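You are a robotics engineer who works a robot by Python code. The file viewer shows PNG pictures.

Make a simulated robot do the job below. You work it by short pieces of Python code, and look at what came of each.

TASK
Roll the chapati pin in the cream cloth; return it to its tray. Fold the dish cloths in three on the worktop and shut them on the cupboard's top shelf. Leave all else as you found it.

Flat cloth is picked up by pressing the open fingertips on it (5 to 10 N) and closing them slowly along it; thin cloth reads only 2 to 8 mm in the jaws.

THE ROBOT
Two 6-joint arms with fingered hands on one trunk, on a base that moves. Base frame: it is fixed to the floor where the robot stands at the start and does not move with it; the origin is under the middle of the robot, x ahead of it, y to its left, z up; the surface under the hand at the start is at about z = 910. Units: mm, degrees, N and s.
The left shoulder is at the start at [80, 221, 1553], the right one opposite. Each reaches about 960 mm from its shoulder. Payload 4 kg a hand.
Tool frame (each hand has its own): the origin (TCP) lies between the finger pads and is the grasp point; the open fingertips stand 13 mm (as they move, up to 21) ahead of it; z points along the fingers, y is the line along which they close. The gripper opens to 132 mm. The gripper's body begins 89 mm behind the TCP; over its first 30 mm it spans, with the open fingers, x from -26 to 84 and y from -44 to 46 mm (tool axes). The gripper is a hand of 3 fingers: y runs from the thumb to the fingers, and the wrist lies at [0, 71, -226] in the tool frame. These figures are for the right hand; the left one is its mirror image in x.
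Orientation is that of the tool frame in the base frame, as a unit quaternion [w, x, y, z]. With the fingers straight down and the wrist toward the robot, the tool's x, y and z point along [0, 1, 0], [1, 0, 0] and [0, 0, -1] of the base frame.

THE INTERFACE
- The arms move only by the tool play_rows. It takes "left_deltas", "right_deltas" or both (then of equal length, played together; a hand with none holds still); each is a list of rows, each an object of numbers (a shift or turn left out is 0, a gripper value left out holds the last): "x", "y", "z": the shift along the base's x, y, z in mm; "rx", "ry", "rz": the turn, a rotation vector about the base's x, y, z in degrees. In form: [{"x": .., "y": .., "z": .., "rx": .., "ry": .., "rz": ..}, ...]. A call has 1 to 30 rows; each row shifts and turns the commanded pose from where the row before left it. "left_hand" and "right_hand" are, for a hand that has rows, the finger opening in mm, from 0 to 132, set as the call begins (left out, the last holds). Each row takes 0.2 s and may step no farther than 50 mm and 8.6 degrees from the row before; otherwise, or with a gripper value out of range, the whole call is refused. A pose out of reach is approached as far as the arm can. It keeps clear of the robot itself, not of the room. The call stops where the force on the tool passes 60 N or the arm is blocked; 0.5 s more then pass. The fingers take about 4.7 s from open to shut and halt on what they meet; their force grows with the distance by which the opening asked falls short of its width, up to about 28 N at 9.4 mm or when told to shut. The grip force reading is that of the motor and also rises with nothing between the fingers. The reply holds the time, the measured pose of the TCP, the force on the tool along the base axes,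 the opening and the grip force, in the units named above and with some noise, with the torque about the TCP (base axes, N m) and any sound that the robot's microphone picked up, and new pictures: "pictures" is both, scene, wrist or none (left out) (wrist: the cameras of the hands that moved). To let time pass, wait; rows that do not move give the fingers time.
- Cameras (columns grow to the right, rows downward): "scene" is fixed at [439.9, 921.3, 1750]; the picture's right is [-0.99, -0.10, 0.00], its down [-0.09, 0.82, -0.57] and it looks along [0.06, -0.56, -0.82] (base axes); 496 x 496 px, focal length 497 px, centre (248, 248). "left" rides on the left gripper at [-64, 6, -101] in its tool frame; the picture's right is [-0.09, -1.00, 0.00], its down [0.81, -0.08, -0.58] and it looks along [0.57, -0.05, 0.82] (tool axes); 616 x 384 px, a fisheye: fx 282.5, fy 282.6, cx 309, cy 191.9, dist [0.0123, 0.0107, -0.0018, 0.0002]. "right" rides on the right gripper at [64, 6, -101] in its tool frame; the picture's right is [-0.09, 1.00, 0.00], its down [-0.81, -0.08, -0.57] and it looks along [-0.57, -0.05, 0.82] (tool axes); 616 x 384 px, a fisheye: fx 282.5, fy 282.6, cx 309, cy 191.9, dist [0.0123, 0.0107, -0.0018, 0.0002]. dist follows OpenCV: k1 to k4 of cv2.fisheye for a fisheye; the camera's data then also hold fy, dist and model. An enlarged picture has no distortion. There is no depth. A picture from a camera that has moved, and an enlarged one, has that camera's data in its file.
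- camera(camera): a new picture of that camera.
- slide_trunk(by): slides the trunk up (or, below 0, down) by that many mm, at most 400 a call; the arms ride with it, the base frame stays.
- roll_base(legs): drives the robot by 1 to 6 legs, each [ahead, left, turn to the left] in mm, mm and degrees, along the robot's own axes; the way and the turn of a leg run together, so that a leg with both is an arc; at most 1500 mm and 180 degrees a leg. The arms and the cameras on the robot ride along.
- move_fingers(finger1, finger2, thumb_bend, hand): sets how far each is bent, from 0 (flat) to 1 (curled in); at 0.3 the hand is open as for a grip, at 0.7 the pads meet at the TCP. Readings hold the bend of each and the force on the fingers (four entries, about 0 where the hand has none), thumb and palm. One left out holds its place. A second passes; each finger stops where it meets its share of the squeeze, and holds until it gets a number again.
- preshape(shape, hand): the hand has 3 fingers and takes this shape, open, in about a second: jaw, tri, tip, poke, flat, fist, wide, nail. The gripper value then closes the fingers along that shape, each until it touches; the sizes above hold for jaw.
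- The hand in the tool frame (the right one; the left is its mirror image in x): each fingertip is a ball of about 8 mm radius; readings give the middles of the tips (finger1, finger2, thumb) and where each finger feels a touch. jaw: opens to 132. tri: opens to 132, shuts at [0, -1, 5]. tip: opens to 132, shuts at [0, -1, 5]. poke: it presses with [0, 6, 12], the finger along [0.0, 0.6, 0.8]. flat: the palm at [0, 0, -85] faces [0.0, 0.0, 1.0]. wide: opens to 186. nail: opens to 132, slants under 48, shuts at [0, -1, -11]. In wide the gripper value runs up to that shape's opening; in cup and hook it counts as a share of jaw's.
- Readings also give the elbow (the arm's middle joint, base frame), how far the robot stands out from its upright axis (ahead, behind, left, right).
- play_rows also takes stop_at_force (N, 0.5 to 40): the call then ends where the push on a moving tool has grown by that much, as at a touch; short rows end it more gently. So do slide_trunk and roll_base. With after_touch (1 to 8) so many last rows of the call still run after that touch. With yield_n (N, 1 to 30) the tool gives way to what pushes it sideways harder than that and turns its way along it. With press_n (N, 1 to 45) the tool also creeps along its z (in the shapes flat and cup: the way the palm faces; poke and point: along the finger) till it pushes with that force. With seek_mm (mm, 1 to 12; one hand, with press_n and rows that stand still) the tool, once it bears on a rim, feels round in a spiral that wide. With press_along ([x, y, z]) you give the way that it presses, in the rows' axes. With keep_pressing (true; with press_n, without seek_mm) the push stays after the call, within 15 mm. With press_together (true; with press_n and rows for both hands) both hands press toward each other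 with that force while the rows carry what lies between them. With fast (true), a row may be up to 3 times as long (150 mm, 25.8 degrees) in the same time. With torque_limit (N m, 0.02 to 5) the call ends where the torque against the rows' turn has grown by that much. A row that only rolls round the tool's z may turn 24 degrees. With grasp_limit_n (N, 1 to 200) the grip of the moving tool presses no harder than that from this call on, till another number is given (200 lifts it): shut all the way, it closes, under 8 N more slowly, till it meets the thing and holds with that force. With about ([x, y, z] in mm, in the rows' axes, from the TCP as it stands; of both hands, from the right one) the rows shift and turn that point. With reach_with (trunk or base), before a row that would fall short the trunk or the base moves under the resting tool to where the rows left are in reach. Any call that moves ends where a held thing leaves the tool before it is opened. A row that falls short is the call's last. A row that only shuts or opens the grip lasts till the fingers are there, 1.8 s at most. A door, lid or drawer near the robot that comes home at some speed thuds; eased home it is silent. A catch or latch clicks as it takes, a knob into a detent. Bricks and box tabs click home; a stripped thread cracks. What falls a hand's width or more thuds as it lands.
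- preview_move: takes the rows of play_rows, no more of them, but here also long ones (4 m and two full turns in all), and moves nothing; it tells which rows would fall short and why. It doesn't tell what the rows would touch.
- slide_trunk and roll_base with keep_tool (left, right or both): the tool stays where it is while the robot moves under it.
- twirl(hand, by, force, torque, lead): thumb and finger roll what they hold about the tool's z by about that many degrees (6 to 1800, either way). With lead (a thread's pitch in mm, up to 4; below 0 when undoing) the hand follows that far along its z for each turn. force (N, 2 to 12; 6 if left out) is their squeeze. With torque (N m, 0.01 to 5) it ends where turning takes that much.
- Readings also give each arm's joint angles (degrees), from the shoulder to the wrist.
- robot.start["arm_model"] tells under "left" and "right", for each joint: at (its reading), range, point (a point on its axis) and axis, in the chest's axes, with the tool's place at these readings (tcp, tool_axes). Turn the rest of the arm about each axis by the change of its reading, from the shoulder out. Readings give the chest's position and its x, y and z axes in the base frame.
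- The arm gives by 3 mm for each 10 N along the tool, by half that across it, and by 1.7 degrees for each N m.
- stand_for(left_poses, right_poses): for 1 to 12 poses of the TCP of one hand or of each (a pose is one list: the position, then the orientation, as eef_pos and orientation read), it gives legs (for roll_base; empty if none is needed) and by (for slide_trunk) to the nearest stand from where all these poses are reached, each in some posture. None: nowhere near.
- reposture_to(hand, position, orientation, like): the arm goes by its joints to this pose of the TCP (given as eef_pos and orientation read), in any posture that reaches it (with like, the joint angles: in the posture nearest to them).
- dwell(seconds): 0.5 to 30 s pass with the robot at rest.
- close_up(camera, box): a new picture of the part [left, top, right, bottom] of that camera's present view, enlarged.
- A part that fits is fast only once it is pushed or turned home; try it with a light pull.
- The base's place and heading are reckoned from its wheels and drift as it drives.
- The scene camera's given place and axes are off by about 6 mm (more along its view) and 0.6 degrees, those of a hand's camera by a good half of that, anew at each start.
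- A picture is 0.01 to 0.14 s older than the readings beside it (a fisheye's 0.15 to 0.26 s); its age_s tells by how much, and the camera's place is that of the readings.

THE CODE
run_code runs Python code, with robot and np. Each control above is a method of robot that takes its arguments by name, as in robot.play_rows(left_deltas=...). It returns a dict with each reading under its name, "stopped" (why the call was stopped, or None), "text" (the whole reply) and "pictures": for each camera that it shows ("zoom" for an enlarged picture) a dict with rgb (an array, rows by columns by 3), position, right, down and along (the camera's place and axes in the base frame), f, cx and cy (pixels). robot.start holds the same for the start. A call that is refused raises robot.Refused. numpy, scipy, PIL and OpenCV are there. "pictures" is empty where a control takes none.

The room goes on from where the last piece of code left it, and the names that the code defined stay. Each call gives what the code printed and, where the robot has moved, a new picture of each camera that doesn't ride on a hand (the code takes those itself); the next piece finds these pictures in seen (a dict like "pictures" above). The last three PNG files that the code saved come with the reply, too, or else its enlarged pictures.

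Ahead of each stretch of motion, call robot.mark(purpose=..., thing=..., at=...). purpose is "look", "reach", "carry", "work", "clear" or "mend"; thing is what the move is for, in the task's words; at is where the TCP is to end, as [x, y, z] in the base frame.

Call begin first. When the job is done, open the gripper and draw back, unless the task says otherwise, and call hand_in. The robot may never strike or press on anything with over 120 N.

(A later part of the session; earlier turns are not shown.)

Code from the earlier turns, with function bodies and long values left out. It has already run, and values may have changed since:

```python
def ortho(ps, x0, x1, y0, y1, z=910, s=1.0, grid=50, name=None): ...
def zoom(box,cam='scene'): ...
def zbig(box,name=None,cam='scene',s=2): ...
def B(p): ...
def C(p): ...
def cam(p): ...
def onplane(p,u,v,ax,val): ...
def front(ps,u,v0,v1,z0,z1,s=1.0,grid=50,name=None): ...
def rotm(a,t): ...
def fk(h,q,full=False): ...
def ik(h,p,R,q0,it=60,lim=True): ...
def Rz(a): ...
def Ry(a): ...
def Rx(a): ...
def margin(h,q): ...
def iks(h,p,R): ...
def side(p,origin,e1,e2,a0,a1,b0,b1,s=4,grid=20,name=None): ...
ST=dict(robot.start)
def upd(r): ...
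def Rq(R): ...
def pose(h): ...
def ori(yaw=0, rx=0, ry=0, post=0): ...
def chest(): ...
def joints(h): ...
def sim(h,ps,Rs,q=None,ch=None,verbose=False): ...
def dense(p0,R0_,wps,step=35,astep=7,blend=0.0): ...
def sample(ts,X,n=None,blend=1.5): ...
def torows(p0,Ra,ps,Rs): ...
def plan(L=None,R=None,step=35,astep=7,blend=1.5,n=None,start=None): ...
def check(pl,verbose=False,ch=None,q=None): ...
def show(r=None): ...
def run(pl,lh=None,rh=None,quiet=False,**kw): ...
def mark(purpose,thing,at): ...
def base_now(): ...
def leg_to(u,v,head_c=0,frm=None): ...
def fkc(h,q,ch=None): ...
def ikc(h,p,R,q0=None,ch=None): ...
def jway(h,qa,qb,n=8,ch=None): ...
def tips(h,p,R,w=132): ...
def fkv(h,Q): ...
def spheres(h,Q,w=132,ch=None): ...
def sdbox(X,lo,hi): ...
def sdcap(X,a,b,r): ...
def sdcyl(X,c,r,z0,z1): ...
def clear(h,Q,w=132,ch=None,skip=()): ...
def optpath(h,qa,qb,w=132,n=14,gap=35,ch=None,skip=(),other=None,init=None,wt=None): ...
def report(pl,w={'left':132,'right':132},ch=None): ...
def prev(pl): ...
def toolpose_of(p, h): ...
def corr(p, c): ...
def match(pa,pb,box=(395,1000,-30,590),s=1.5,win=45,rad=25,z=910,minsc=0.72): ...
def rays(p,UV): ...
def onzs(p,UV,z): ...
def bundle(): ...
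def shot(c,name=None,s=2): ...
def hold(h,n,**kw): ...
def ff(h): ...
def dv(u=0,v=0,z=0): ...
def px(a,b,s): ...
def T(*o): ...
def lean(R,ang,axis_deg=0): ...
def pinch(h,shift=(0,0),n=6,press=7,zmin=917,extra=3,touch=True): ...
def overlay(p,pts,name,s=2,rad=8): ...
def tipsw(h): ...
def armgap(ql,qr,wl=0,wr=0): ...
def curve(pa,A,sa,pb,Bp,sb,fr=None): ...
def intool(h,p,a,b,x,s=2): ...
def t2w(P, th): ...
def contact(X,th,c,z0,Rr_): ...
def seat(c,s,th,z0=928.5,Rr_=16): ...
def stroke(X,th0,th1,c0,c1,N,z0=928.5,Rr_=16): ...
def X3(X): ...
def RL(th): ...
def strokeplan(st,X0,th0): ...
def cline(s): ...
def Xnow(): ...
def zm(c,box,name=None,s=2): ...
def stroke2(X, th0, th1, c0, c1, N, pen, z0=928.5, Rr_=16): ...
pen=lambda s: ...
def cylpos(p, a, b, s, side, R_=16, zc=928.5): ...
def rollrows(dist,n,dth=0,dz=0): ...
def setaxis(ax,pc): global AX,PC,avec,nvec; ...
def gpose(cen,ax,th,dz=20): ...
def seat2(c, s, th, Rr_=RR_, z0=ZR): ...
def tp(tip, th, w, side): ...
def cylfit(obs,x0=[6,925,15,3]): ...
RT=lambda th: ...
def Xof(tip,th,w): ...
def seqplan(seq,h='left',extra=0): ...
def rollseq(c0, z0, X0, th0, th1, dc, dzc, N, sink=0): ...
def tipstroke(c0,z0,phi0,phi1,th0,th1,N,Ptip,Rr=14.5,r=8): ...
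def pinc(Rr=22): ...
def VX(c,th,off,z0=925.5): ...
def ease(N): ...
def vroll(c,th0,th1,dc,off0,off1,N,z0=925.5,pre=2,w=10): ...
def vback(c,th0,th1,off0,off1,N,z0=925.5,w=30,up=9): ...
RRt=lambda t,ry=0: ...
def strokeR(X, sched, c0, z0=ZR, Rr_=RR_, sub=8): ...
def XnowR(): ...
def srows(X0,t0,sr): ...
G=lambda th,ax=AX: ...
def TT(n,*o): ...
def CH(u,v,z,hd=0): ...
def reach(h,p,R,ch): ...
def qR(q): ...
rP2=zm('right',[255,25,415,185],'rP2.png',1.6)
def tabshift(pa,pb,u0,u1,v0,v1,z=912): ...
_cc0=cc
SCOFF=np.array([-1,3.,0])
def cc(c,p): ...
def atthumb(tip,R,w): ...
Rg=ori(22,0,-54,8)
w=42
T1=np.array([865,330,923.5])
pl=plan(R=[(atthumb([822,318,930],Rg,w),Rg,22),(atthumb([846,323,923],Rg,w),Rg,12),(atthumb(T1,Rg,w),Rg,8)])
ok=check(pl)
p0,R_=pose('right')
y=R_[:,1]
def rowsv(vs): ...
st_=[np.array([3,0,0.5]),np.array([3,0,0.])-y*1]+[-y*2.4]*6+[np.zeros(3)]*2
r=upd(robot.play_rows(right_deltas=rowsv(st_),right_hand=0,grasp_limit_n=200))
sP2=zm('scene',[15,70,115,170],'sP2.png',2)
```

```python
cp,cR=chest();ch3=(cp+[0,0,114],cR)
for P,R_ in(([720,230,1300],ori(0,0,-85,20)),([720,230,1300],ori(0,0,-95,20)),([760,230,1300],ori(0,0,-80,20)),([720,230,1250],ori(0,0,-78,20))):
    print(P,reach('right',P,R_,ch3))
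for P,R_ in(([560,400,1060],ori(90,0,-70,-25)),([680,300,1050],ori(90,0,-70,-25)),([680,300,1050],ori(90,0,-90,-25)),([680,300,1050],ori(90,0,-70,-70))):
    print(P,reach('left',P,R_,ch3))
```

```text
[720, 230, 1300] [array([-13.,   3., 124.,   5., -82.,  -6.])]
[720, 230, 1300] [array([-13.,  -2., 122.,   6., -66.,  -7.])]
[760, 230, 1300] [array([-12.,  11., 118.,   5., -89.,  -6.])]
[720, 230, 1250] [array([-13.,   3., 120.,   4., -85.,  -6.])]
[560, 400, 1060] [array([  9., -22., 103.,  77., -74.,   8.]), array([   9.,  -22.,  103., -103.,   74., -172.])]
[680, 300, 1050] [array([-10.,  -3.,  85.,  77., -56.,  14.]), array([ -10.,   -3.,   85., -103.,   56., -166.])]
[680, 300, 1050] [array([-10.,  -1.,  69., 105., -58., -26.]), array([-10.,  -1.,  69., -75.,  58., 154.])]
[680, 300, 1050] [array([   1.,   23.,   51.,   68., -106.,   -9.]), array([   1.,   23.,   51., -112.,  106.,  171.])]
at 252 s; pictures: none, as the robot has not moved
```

```python
p0,R_=pose('right')
plD=plan(R=[(p0+[-6,-2,22],R_,10),([830,300,1060],ori(12,0,-68,10),28),([730,240,1186],ori(0,0,-86,15),28)],L=[([535,490,1015],ori(45,0,-65,-20),10),([520,455,1000],ori(90,0,-75,-30),10)])
ok=check(plD);report(plD,{'left':60,'right':0});prev(plD)
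mark('carry','the purple dish cloth',[730,240,1300])
if ok:
    r=run(plD,lh=60);r=upd(robot.slide_trunk(by=114));show(r)
    ps=zm('scene',[0,0,260,260],'s0.png',2);pl_=shot('left','l0.png',2);pr=shot('right','r0.png',2)
```

```text
left rows 14 maxerr 0.2 margin [ 78.  42.  14.  86.  16. 152.] qend [ 29. -24. 111.  78. -99.   5.] dq 6 minelbow z 1111 minwrist z 1058
right rows 14 maxerr 0.1 margin [ 81.  70.  25. 145.  33. 164.] qend [-17.   4. 122.  -2. -80.   2.] dq 11 minelbow z 1101 minwrist z 1126
left {'counter': 65, 'wall': 435, 'wok': 405, 'wokh': 615, 'wokl': 507, 'hob': 457, 'tray': 40}
right {'counter': 12, 'wall': 122, 'wok': 166, 'wokh': 282, 'wokl': 250, 'hob': 223, 'tray': 73}
arm-arm 163 (np.int64(0), np.int64(0), np.int64(8))
left hand would fall short: row 5, 6, 7, 8, 9, 10, 11, 12, 13 (row 5: the arm would meet the robot's body; short by 5.0 mm and 6.0 degrees; the last pose is in reach with the trunk moved by 50.0 mm; with reach_with the robot looks for a place from which the rows are in reach)
left [ 540.7  506.2 1017.5] z [0.83, -0.26, -0.49] y [0.55, 0.27, 0.79] F [-1.6 -4.7 -0.9] w 59.7 gf 0.0 q [ 17. -23. 131.  26. -96. -12.]
right [ 850.2  316.7 1007.8] z [0.86, 0.14, -0.49] y [0.42, 0.37, 0.83] F [ 0.4  1.2 -4.1] w 0.0 gf 27.7 q [-25.  29.  69. -16. -81.   4.]
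t 253.5 chest [  96.7  298.3 1472.9] {}
left [ 540.5  506.2 1130.8] z [0.83, -0.26, -0.49] y [0.55, 0.27, 0.79] F [-1.7 -5.  -1.9] w 59.7 gf 0.0 q [ 17. -23. 131.  26. -96. -12.]
right [ 850.2  316.8 1121.6] z [0.86, 0.14, -0.49] y [0.42, 0.36, 0.83] F [ 0.6  0.8 -3.9] w 0.0 gf 28.2 q [-25.  29.  69. -16. -81.   4.]
t 255.8 chest [  97.   298.4 1586.6] {}
at 257 s; pictures: scene, s0.png, l0.png, r0.png
```

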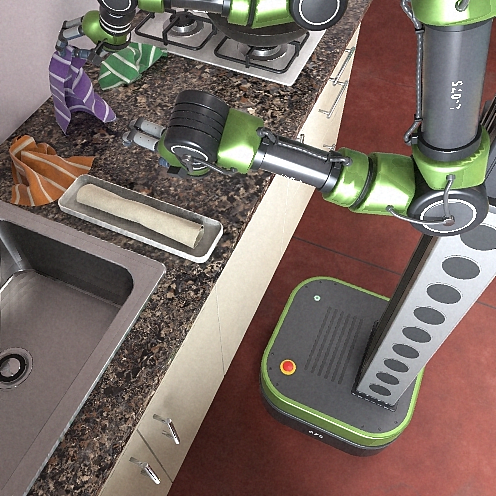

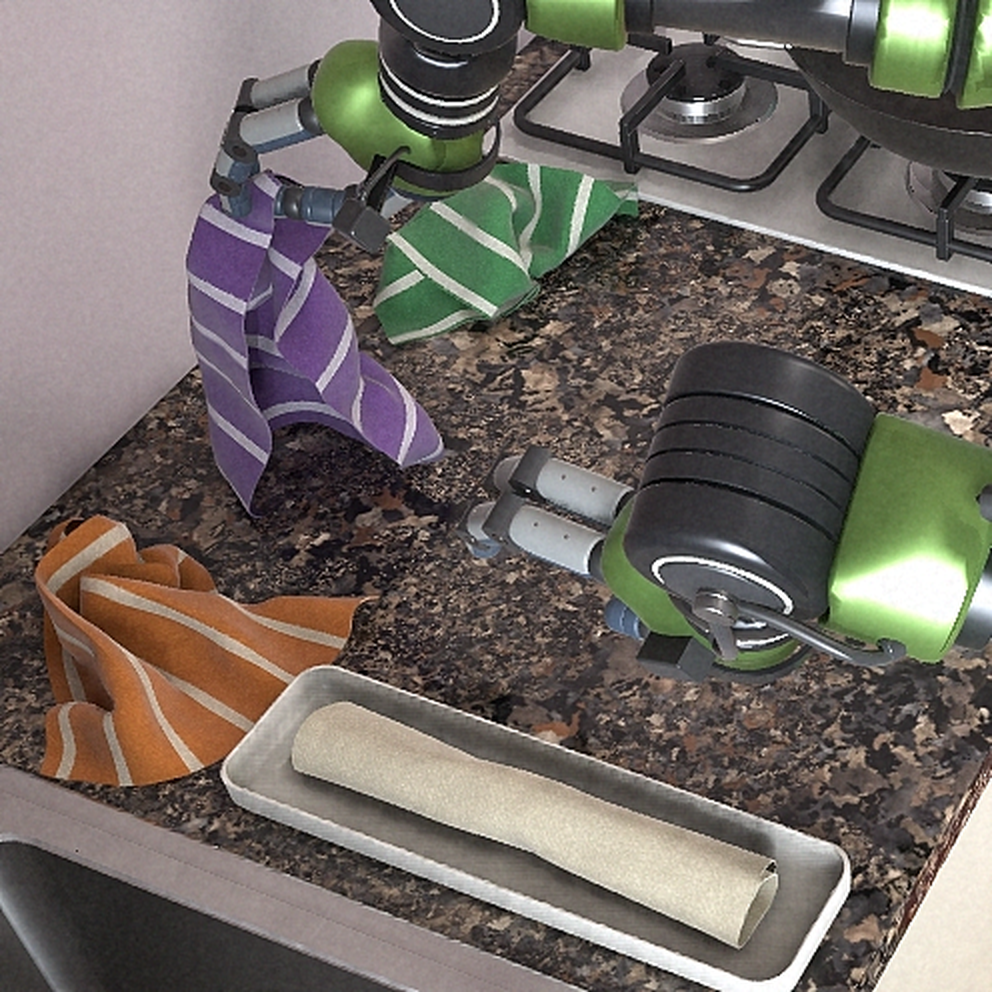

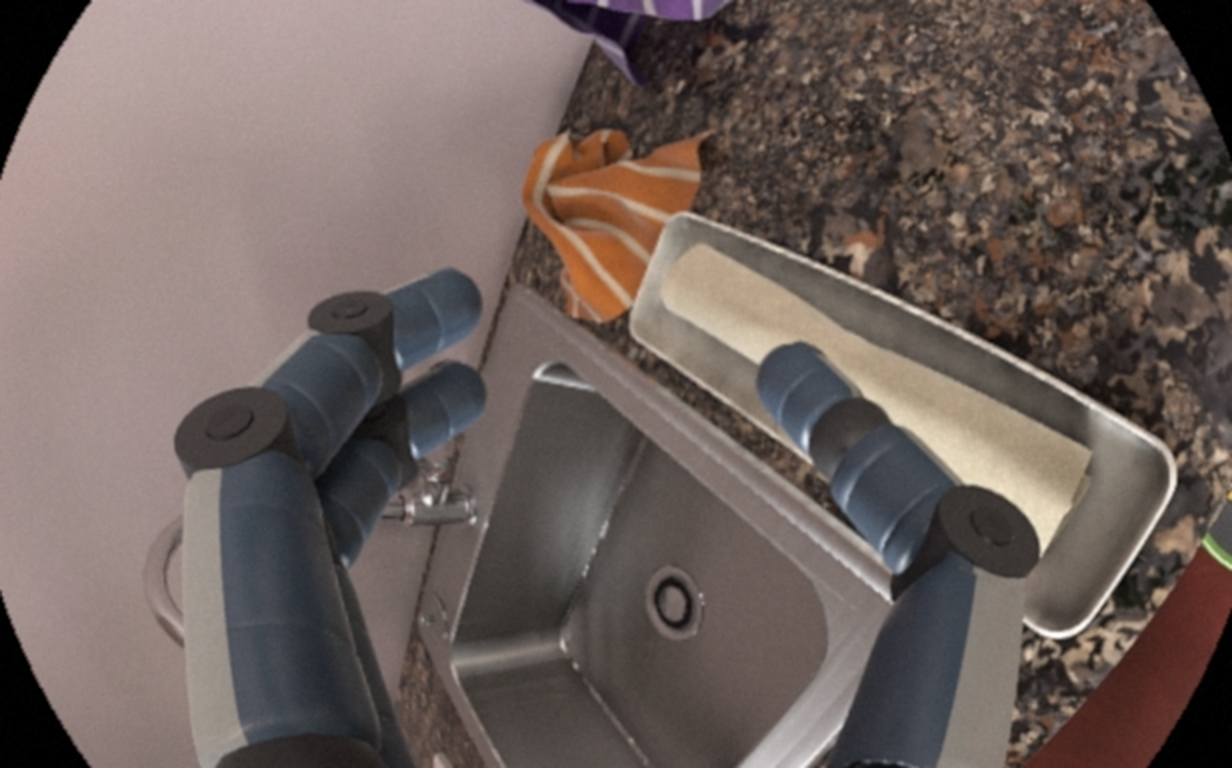

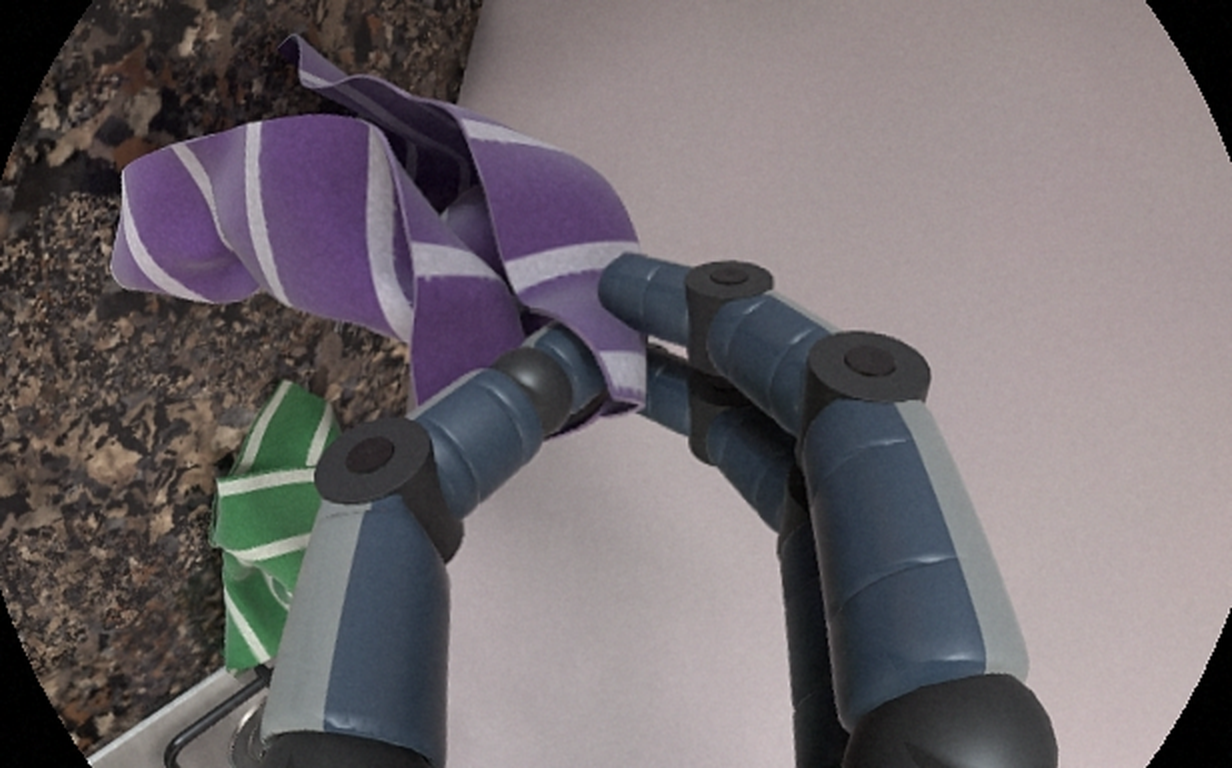

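```python
z1=zm('right',[230,110,360,240],'z1.png',1.6);z2=zm('scene',[35,25,135,145],'z2.png',2)
```

```text
at 257 s; pictures: z1.png, z2.png
```

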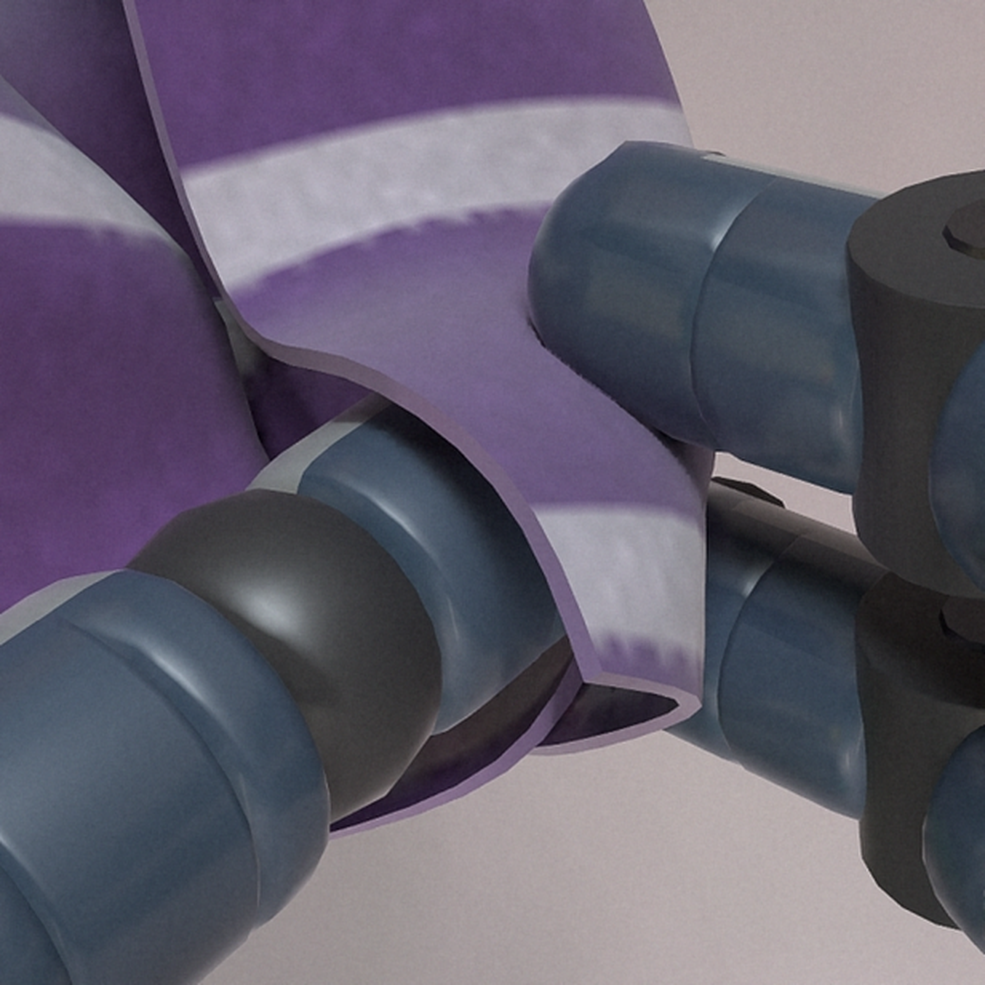

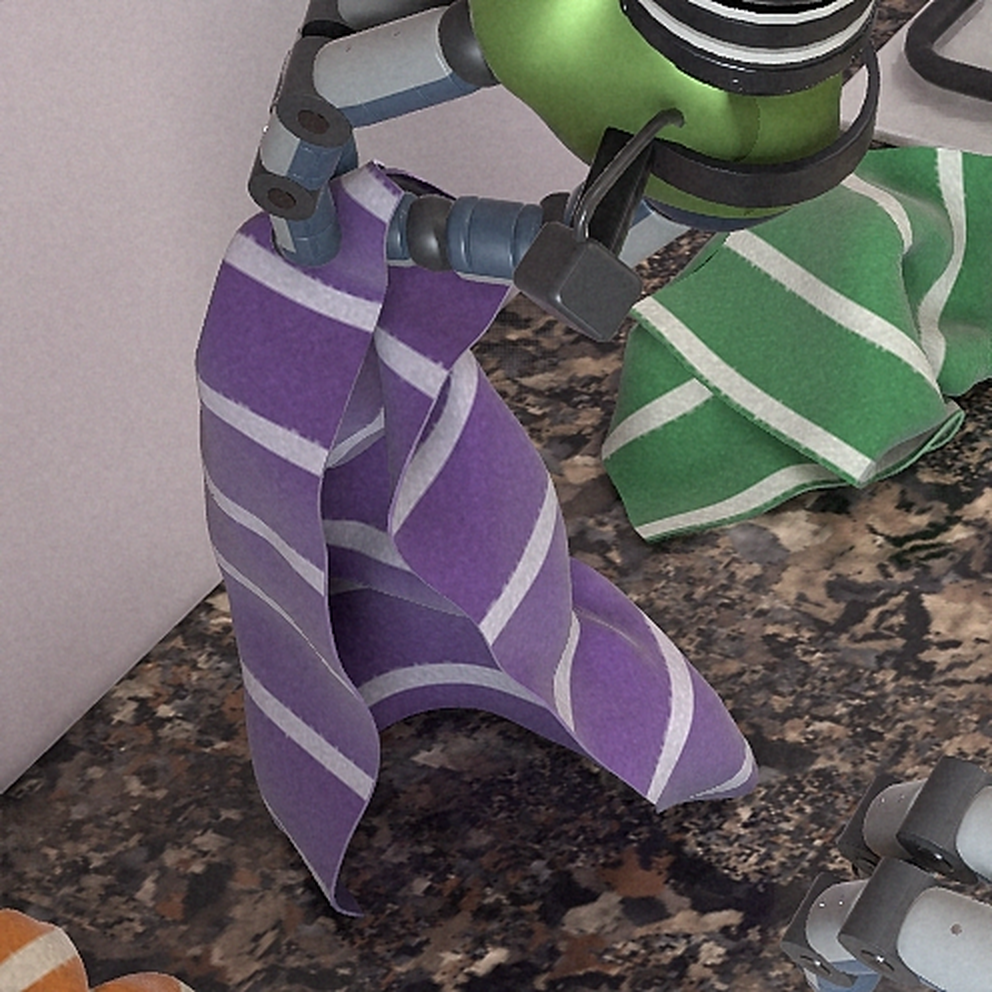

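```python
mark('mend','the second layer caught with the purple corner',pose('right')[0])
r=upd(robot.move_fingers(finger2=0.62,hand='right'));ff('right')
pr=shot('right','r0.png',2);z2=zm('scene',[35,25,135,145],'z2.png',2)
```

```text
right ff [0.0, 0.1, 0.0, 0.1, 0.0, 0.0] tips [[11.6, 6.9, 6.1], [-11.6, 21.0, 5.5], [0.3, 1.8, 2.1]] bend [0.7, 0.62, 0.7]
at 259 s; pictures: scene, r0.png, z2.png
```

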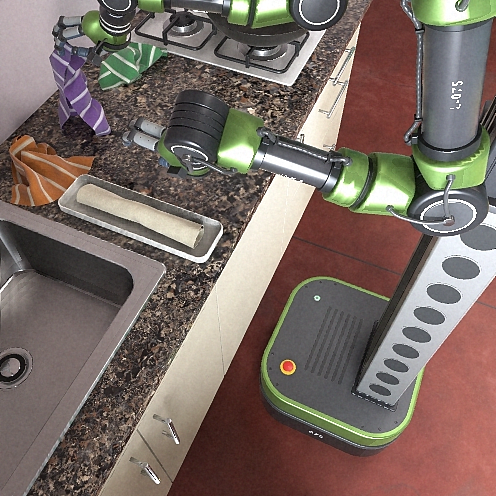

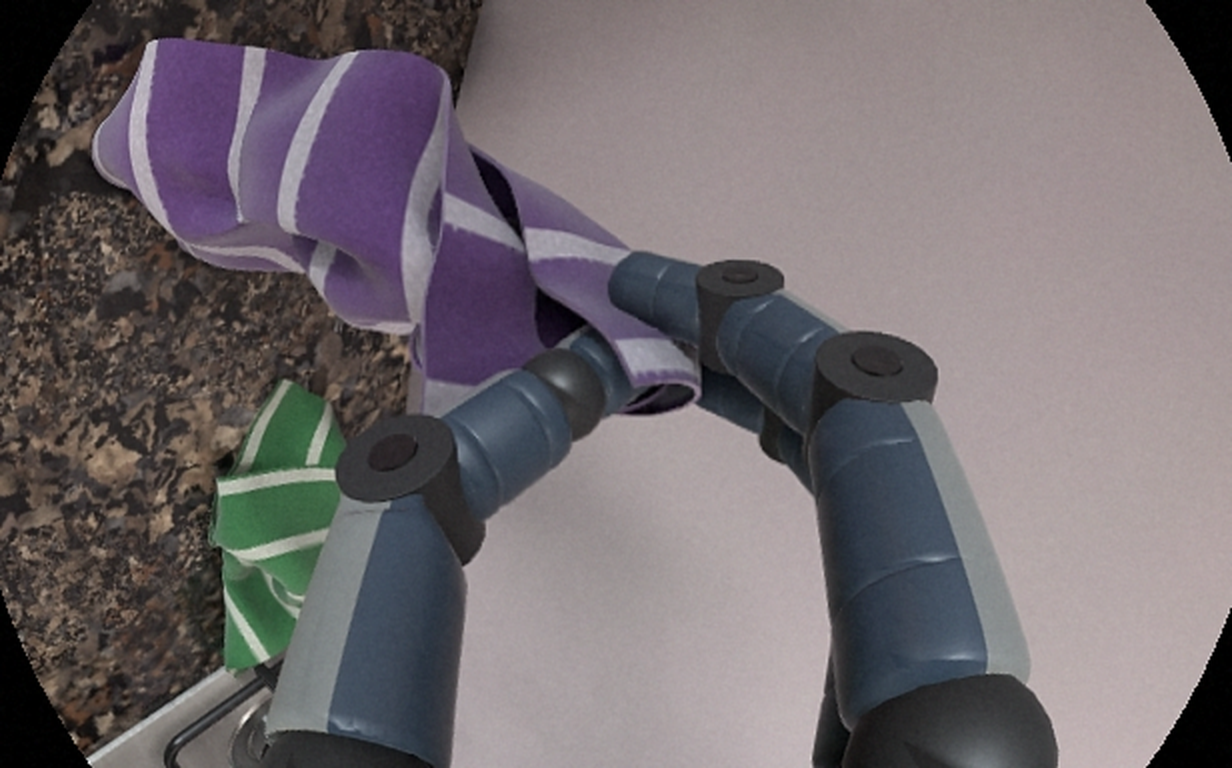

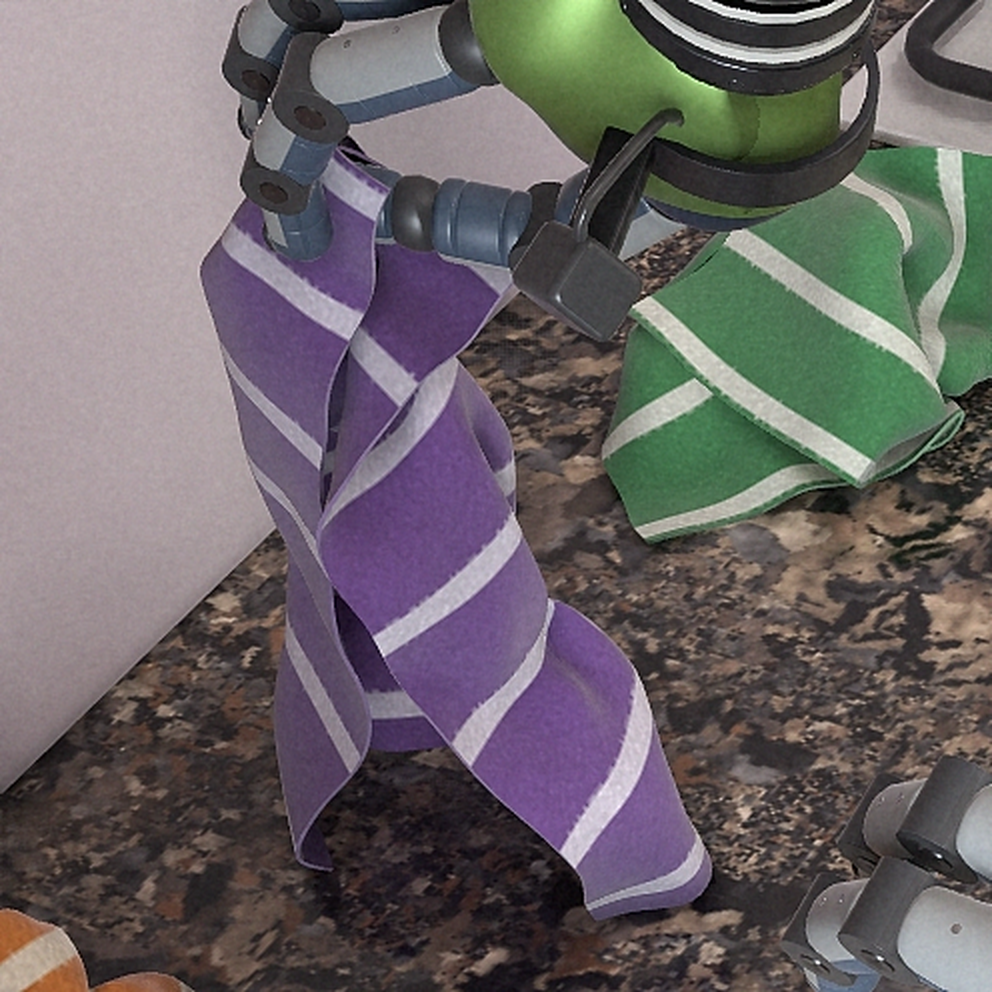

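```python
z1=zm('right',[250,130,370,230],'z1.png',1.6);z2=zm('scene',[50,25,100,75],'z2.png',2)
```

```text
at 259 s; pictures: z1.png, z2.png
```

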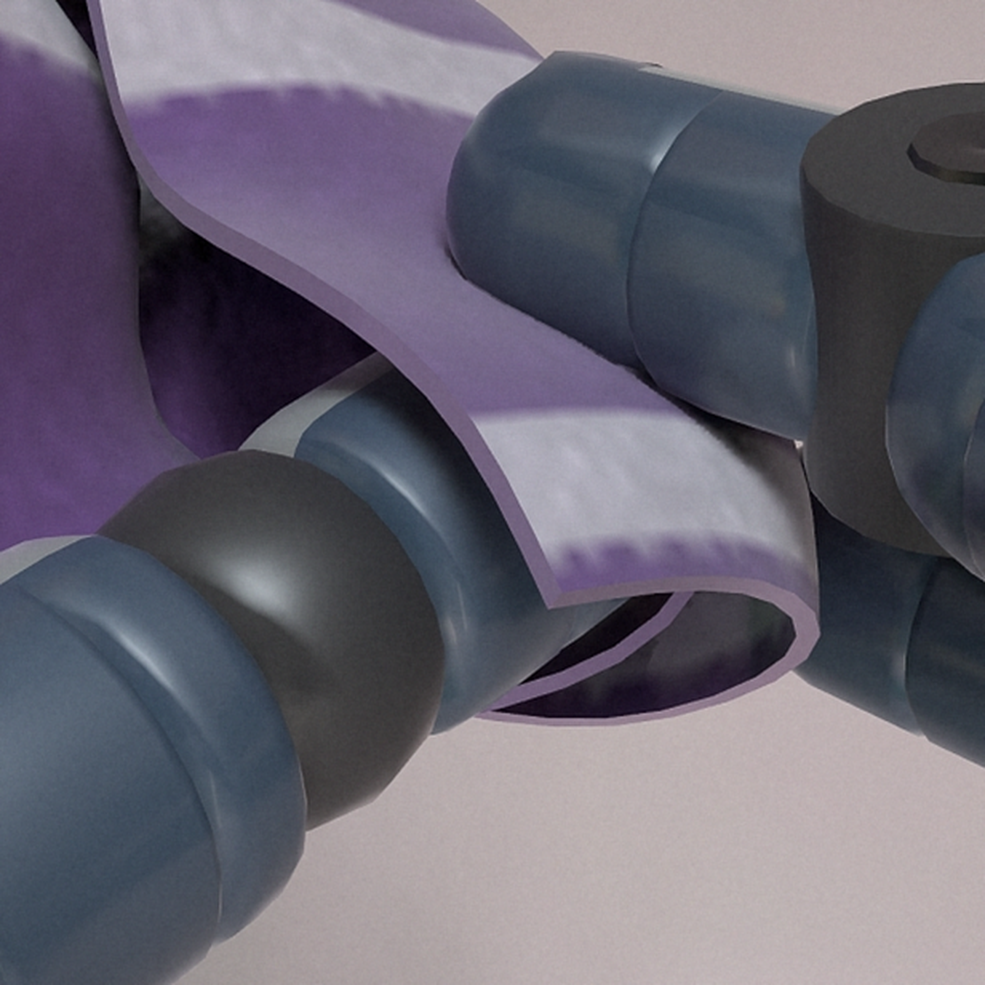

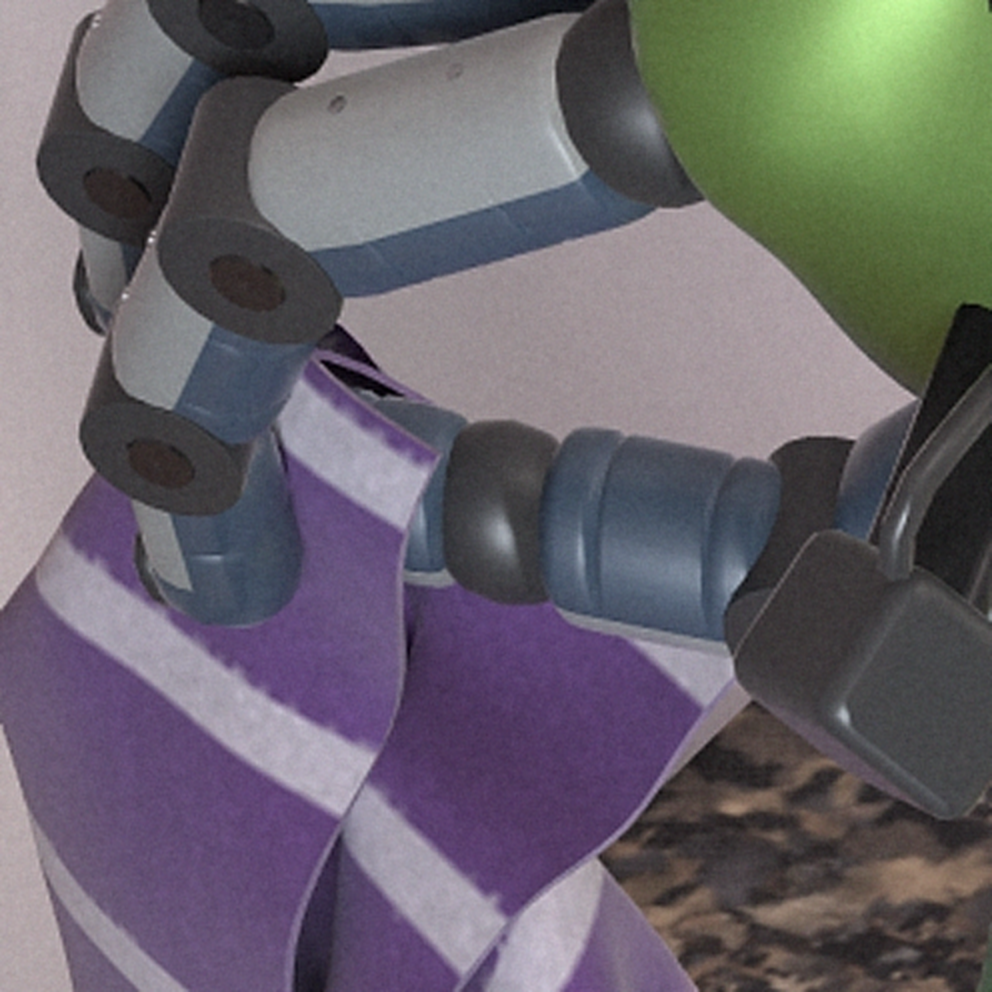

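```python
def pv(pl,n=260):
    N=len(next(iter(pl.values()))['rows']);t=robot.preview_move(**{h+'_deltas':d['rows'][:30] for h,d in pl.items()})['text']
    okk='fall short' not in t
    if not okk: print([l[:n] for l in t.split('\n') if 'fall short' in l])
    return okk
def go(pl,w={'left':50,'right':50},force=False,**kw):
    ok=check(pl);report(pl,w);ok=pv(pl) and ok
    if ok or force: return run(pl,**kw)
    print('NOT RUN')
pl=plan(R=[([765,262,1175],ori(-62,0,-72,15),14)],astep=8)
r=go(pl,{'left':60,'right':10});ff('right')
pr=shot('right','r0.png',2);ps=zm('scene',[30,0,230,200],'s0.png',2)
```

```text
right rows 12 maxerr 0.1 margin [ 83.  72.  47. 121.  34. 142.] qend [-10.   6. 100.  43. -65.  30.] dq 6 minelbow z 1218 minwrist z 1276
right {'counter': 191, 'wall': 148, 'wok': 184, 'wokh': 298, 'wokl': 248, 'hob': 262, 'tray': 229}
arm-arm 183 (np.int64(0), np.int64(0), np.int64(8))
left [ 540.5  505.7 1131.4] z [0.83, -0.26, -0.49] y [0.55, 0.27, 0.79] F [-1.7 -5.3 -1.2] w 59.7 gf 0.0 q [ 17. -23. 131.  26. -97. -12.]
right [ 765.6  261.6 1175. ] z [0.92, 0.25, -0.31] y [0.37, -0.81, 0.45] F [ 5.1  3.4 -8.6] w 0.0 gf 0.0 q [-10.   6. 100.  43. -66.  30.]
t 261.9 chest [  96.3  297.7 1586.6] {}
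right ff [0.0, 0.1, 0.0, 0.0, 0.0, 0.0] tips [[11.6, 6.9, 6.1], [-11.6, 21.0, 5.5], [-0.5, 4.2, 0.4]] bend [0.7, 0.62, 0.7]
at 263 s; pictures: scene, r0.png, s0.png
```

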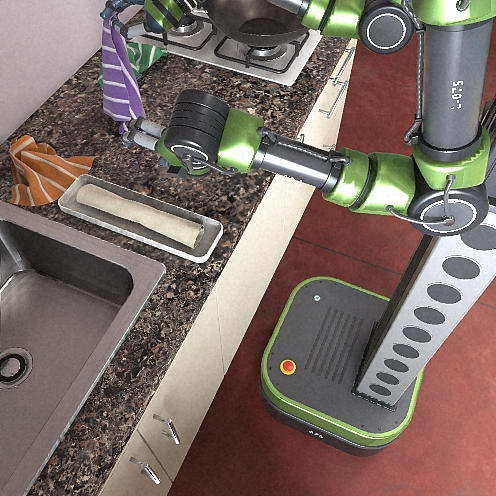

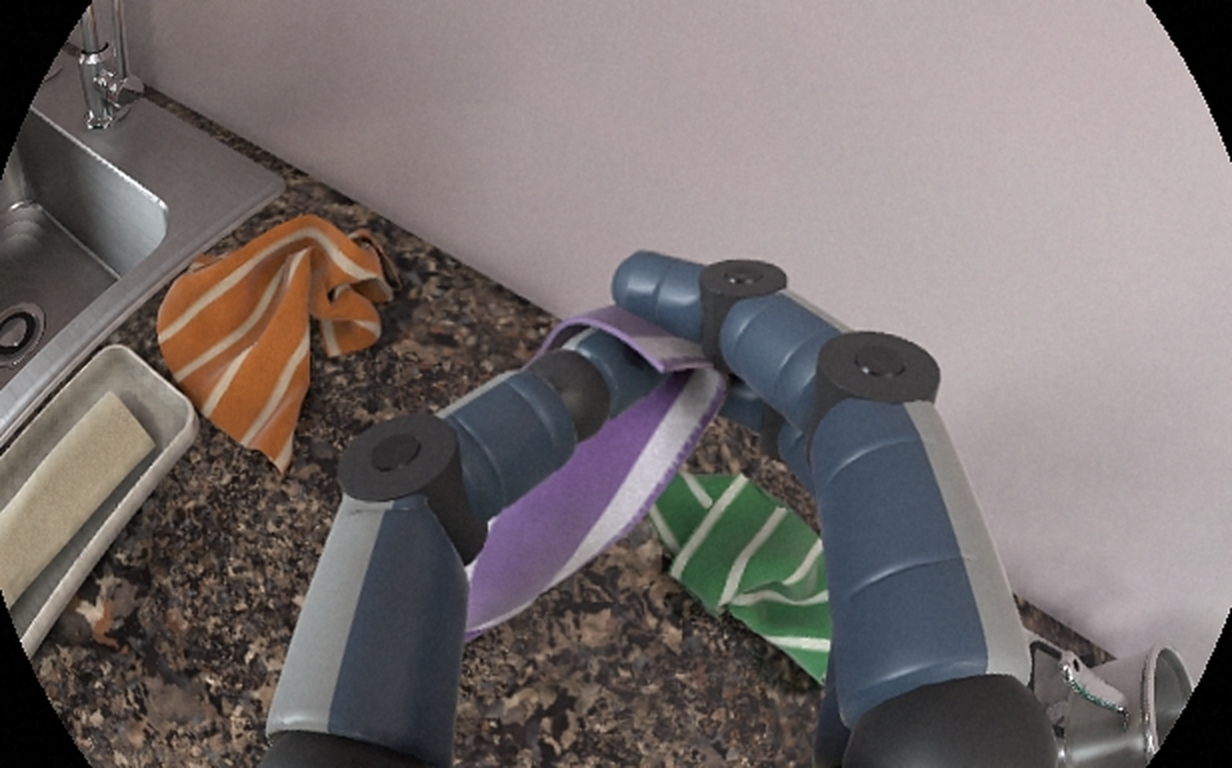

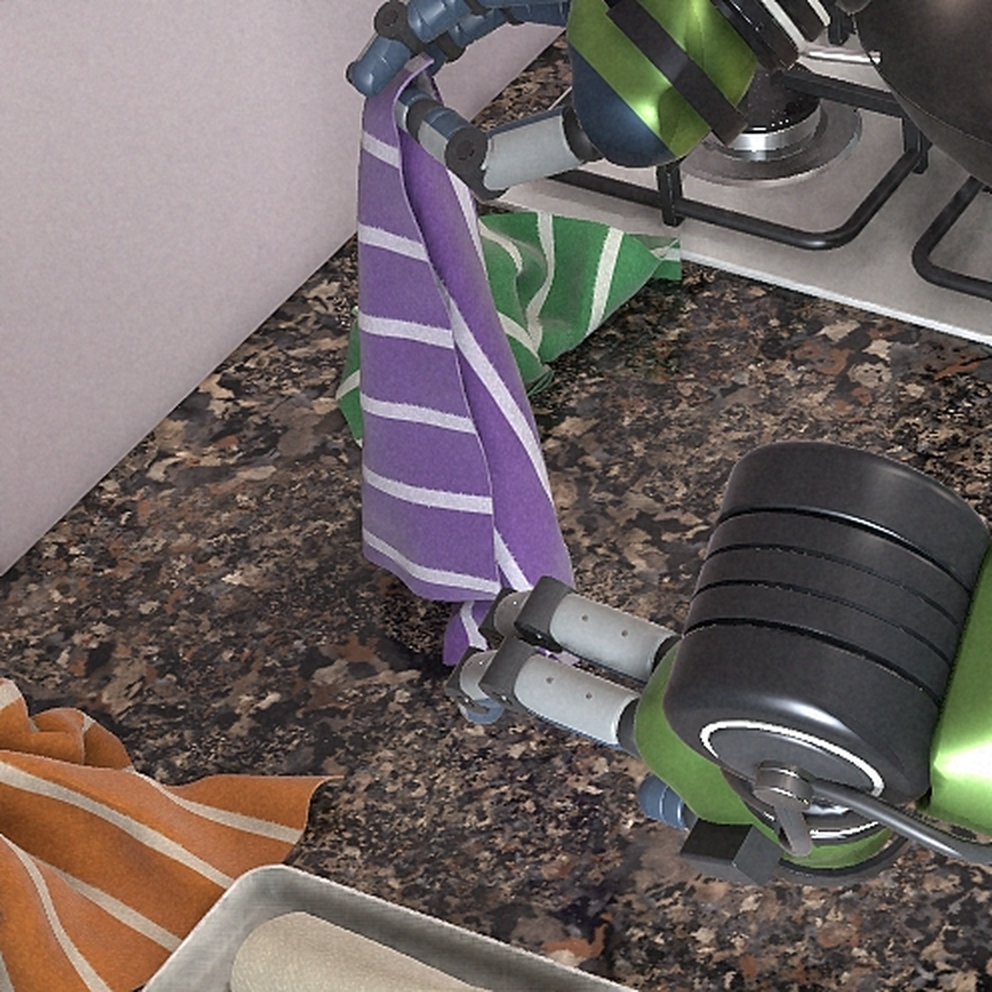

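```python
r=upd(robot.move_fingers(finger2=0.9,finger1=0.9,hand='right'));ff('right');print(ST['right_gripper_force'],ST['right_grip_width'],ST['right_shape'])
pr=shot('right','r0.png',2)
```

```text
right ff [0.1, 0.0, 0.0, 0.0, 0.0, 0.1] tips [[11.6, 9.2, 5.1], [-11.7, 13.9, 4.3], [0.4, 6.0, 0.2]] bend [0.69, 0.67, 0.7]
0.0 0.0 fingers
at 264 s; pictures: scene, r0.png
```

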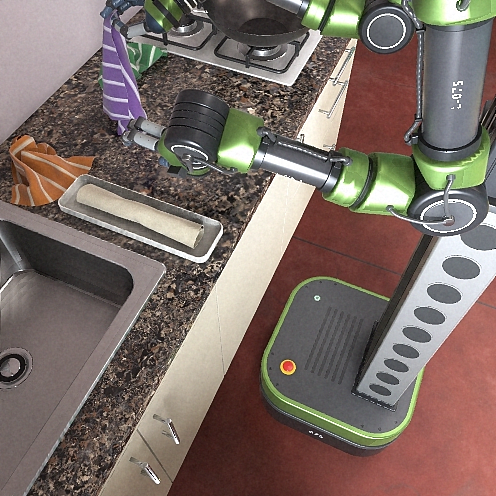

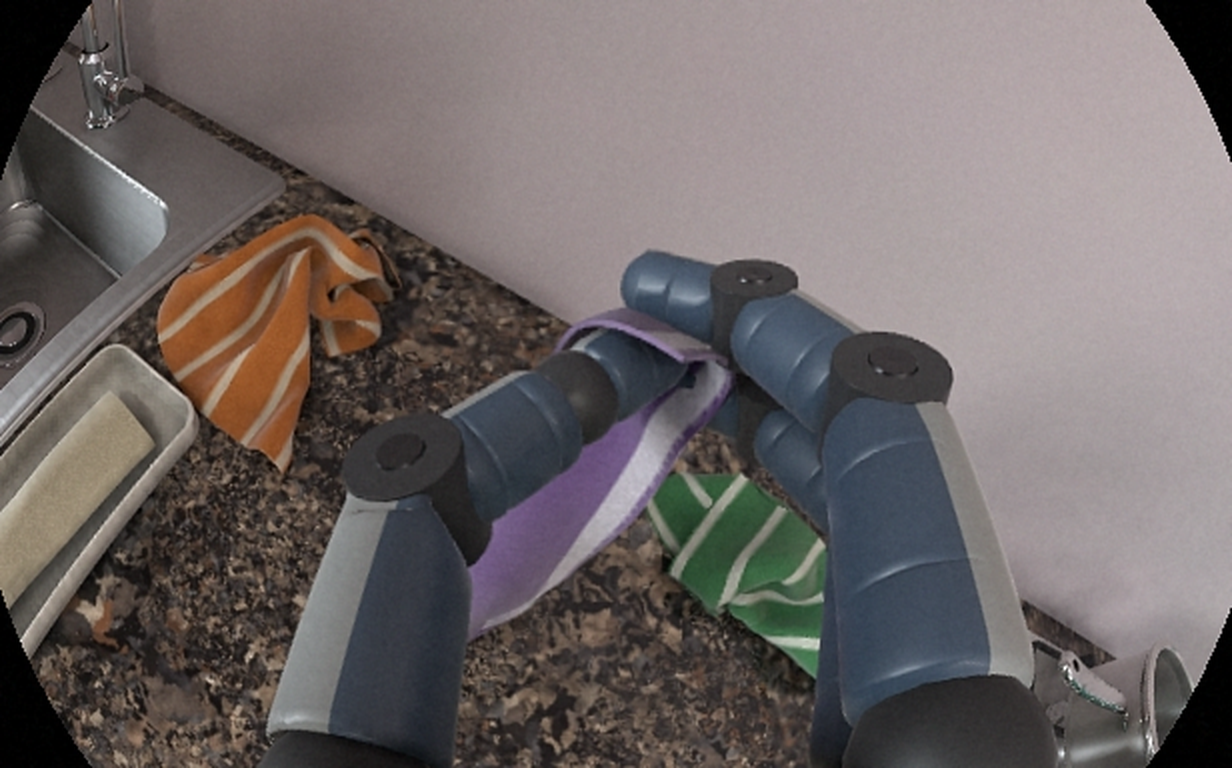

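```python
r=hold('right',2,right_hand=0,grasp_limit_n=200);ff('right');print(ST['right_gripper_force'],ST['right_grip_width'],ST['right_shape'])
pr=shot('right','r0.png',2)
```

```text
right ff [0.2, 0.0, 0.1, 0.0, 0.0, 0.0] tips [[11.6, 9.2, 5.1], [-11.9, 12.9, 3.6], [-0.7, 4.8, 0.3]] bend [0.7, 0.67, 0.7]
27.7 0.0 jaw
at 265 s; pictures: scene, r0.png
```

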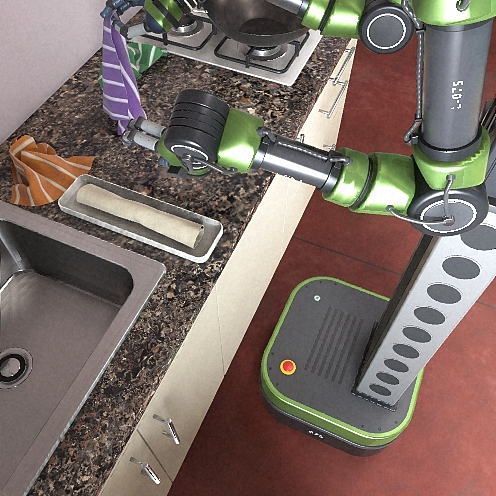

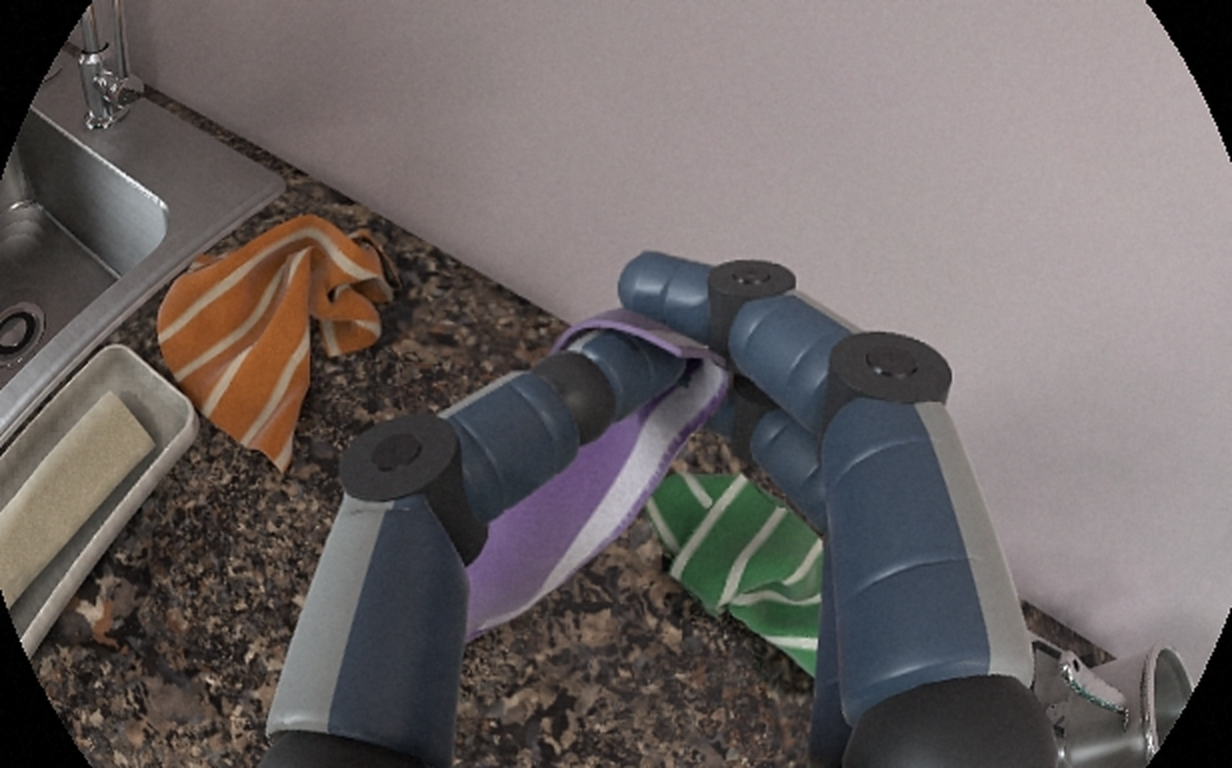

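```python
pl=plan(R=[([752,255,1292],ori(-55,0,-86,15),14)],L=[([585,470,1110],ori(50,0,-66,-18),12),([610,390,1075],ori(90,0,-72,-25),16)],astep=8)
mark('reach','the second corner of the purple dish cloth',[610,390,1075])
r=go(pl,{'left':60,'right':10})
ps=zm('scene',[30,0,210,180],'s0.png',2);pl_=shot('left','l0.png',2);pr=shot('right','r0.png',2)
```

```text
left rows 13 maxerr 0.2 margin [ 90.  44.  17.  87.  19. 161.] qend [  6. -15. 100.  77. -72.  10.] dq 6 minelbow z 1215 minwrist z 1145
right rows 13 maxerr 0.1 margin [ 97.  71.  33. 121.  49. 142.] qend [-10.   5. 114.  40. -66.  26.] dq 2 minelbow z 1216 minwrist z 1278
left {'counter': 142, 'wall': 375, 'wok': 332, 'wokh': 564, 'wokl': 403, 'hob': 403, 'tray': 123}
right {'counter': 248, 'wall': 232, 'wok': 185, 'wokh': 298, 'wokl': 249, 'hob': 262, 'tray': 292}
arm-arm 193 (np.int64(10), np.int64(6), np.int64(5))
left [ 609.5  389.7 1075.2] z [0.86, -0.4, -0.31] y [0.42, 0.91, 0.0] F [-4.1 -6.8  0.8] w 59.7 gf 0.1 q [  5. -16. 101.  77. -71.  11.]
right [ 751.7  254.7 1292. ] z [0.97, 0.25, -0.06] y [0.24, -0.79, 0.57] F [ 5.1  2.2 -9. ] w 0.0 gf 28.0 q [-10.   4. 115.  40. -66.  26.]
t 268.7 chest [  96.3  297.6 1586.6] {}
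at 269 s; pictures: scene, s0.png, l0.png, r0.png
```

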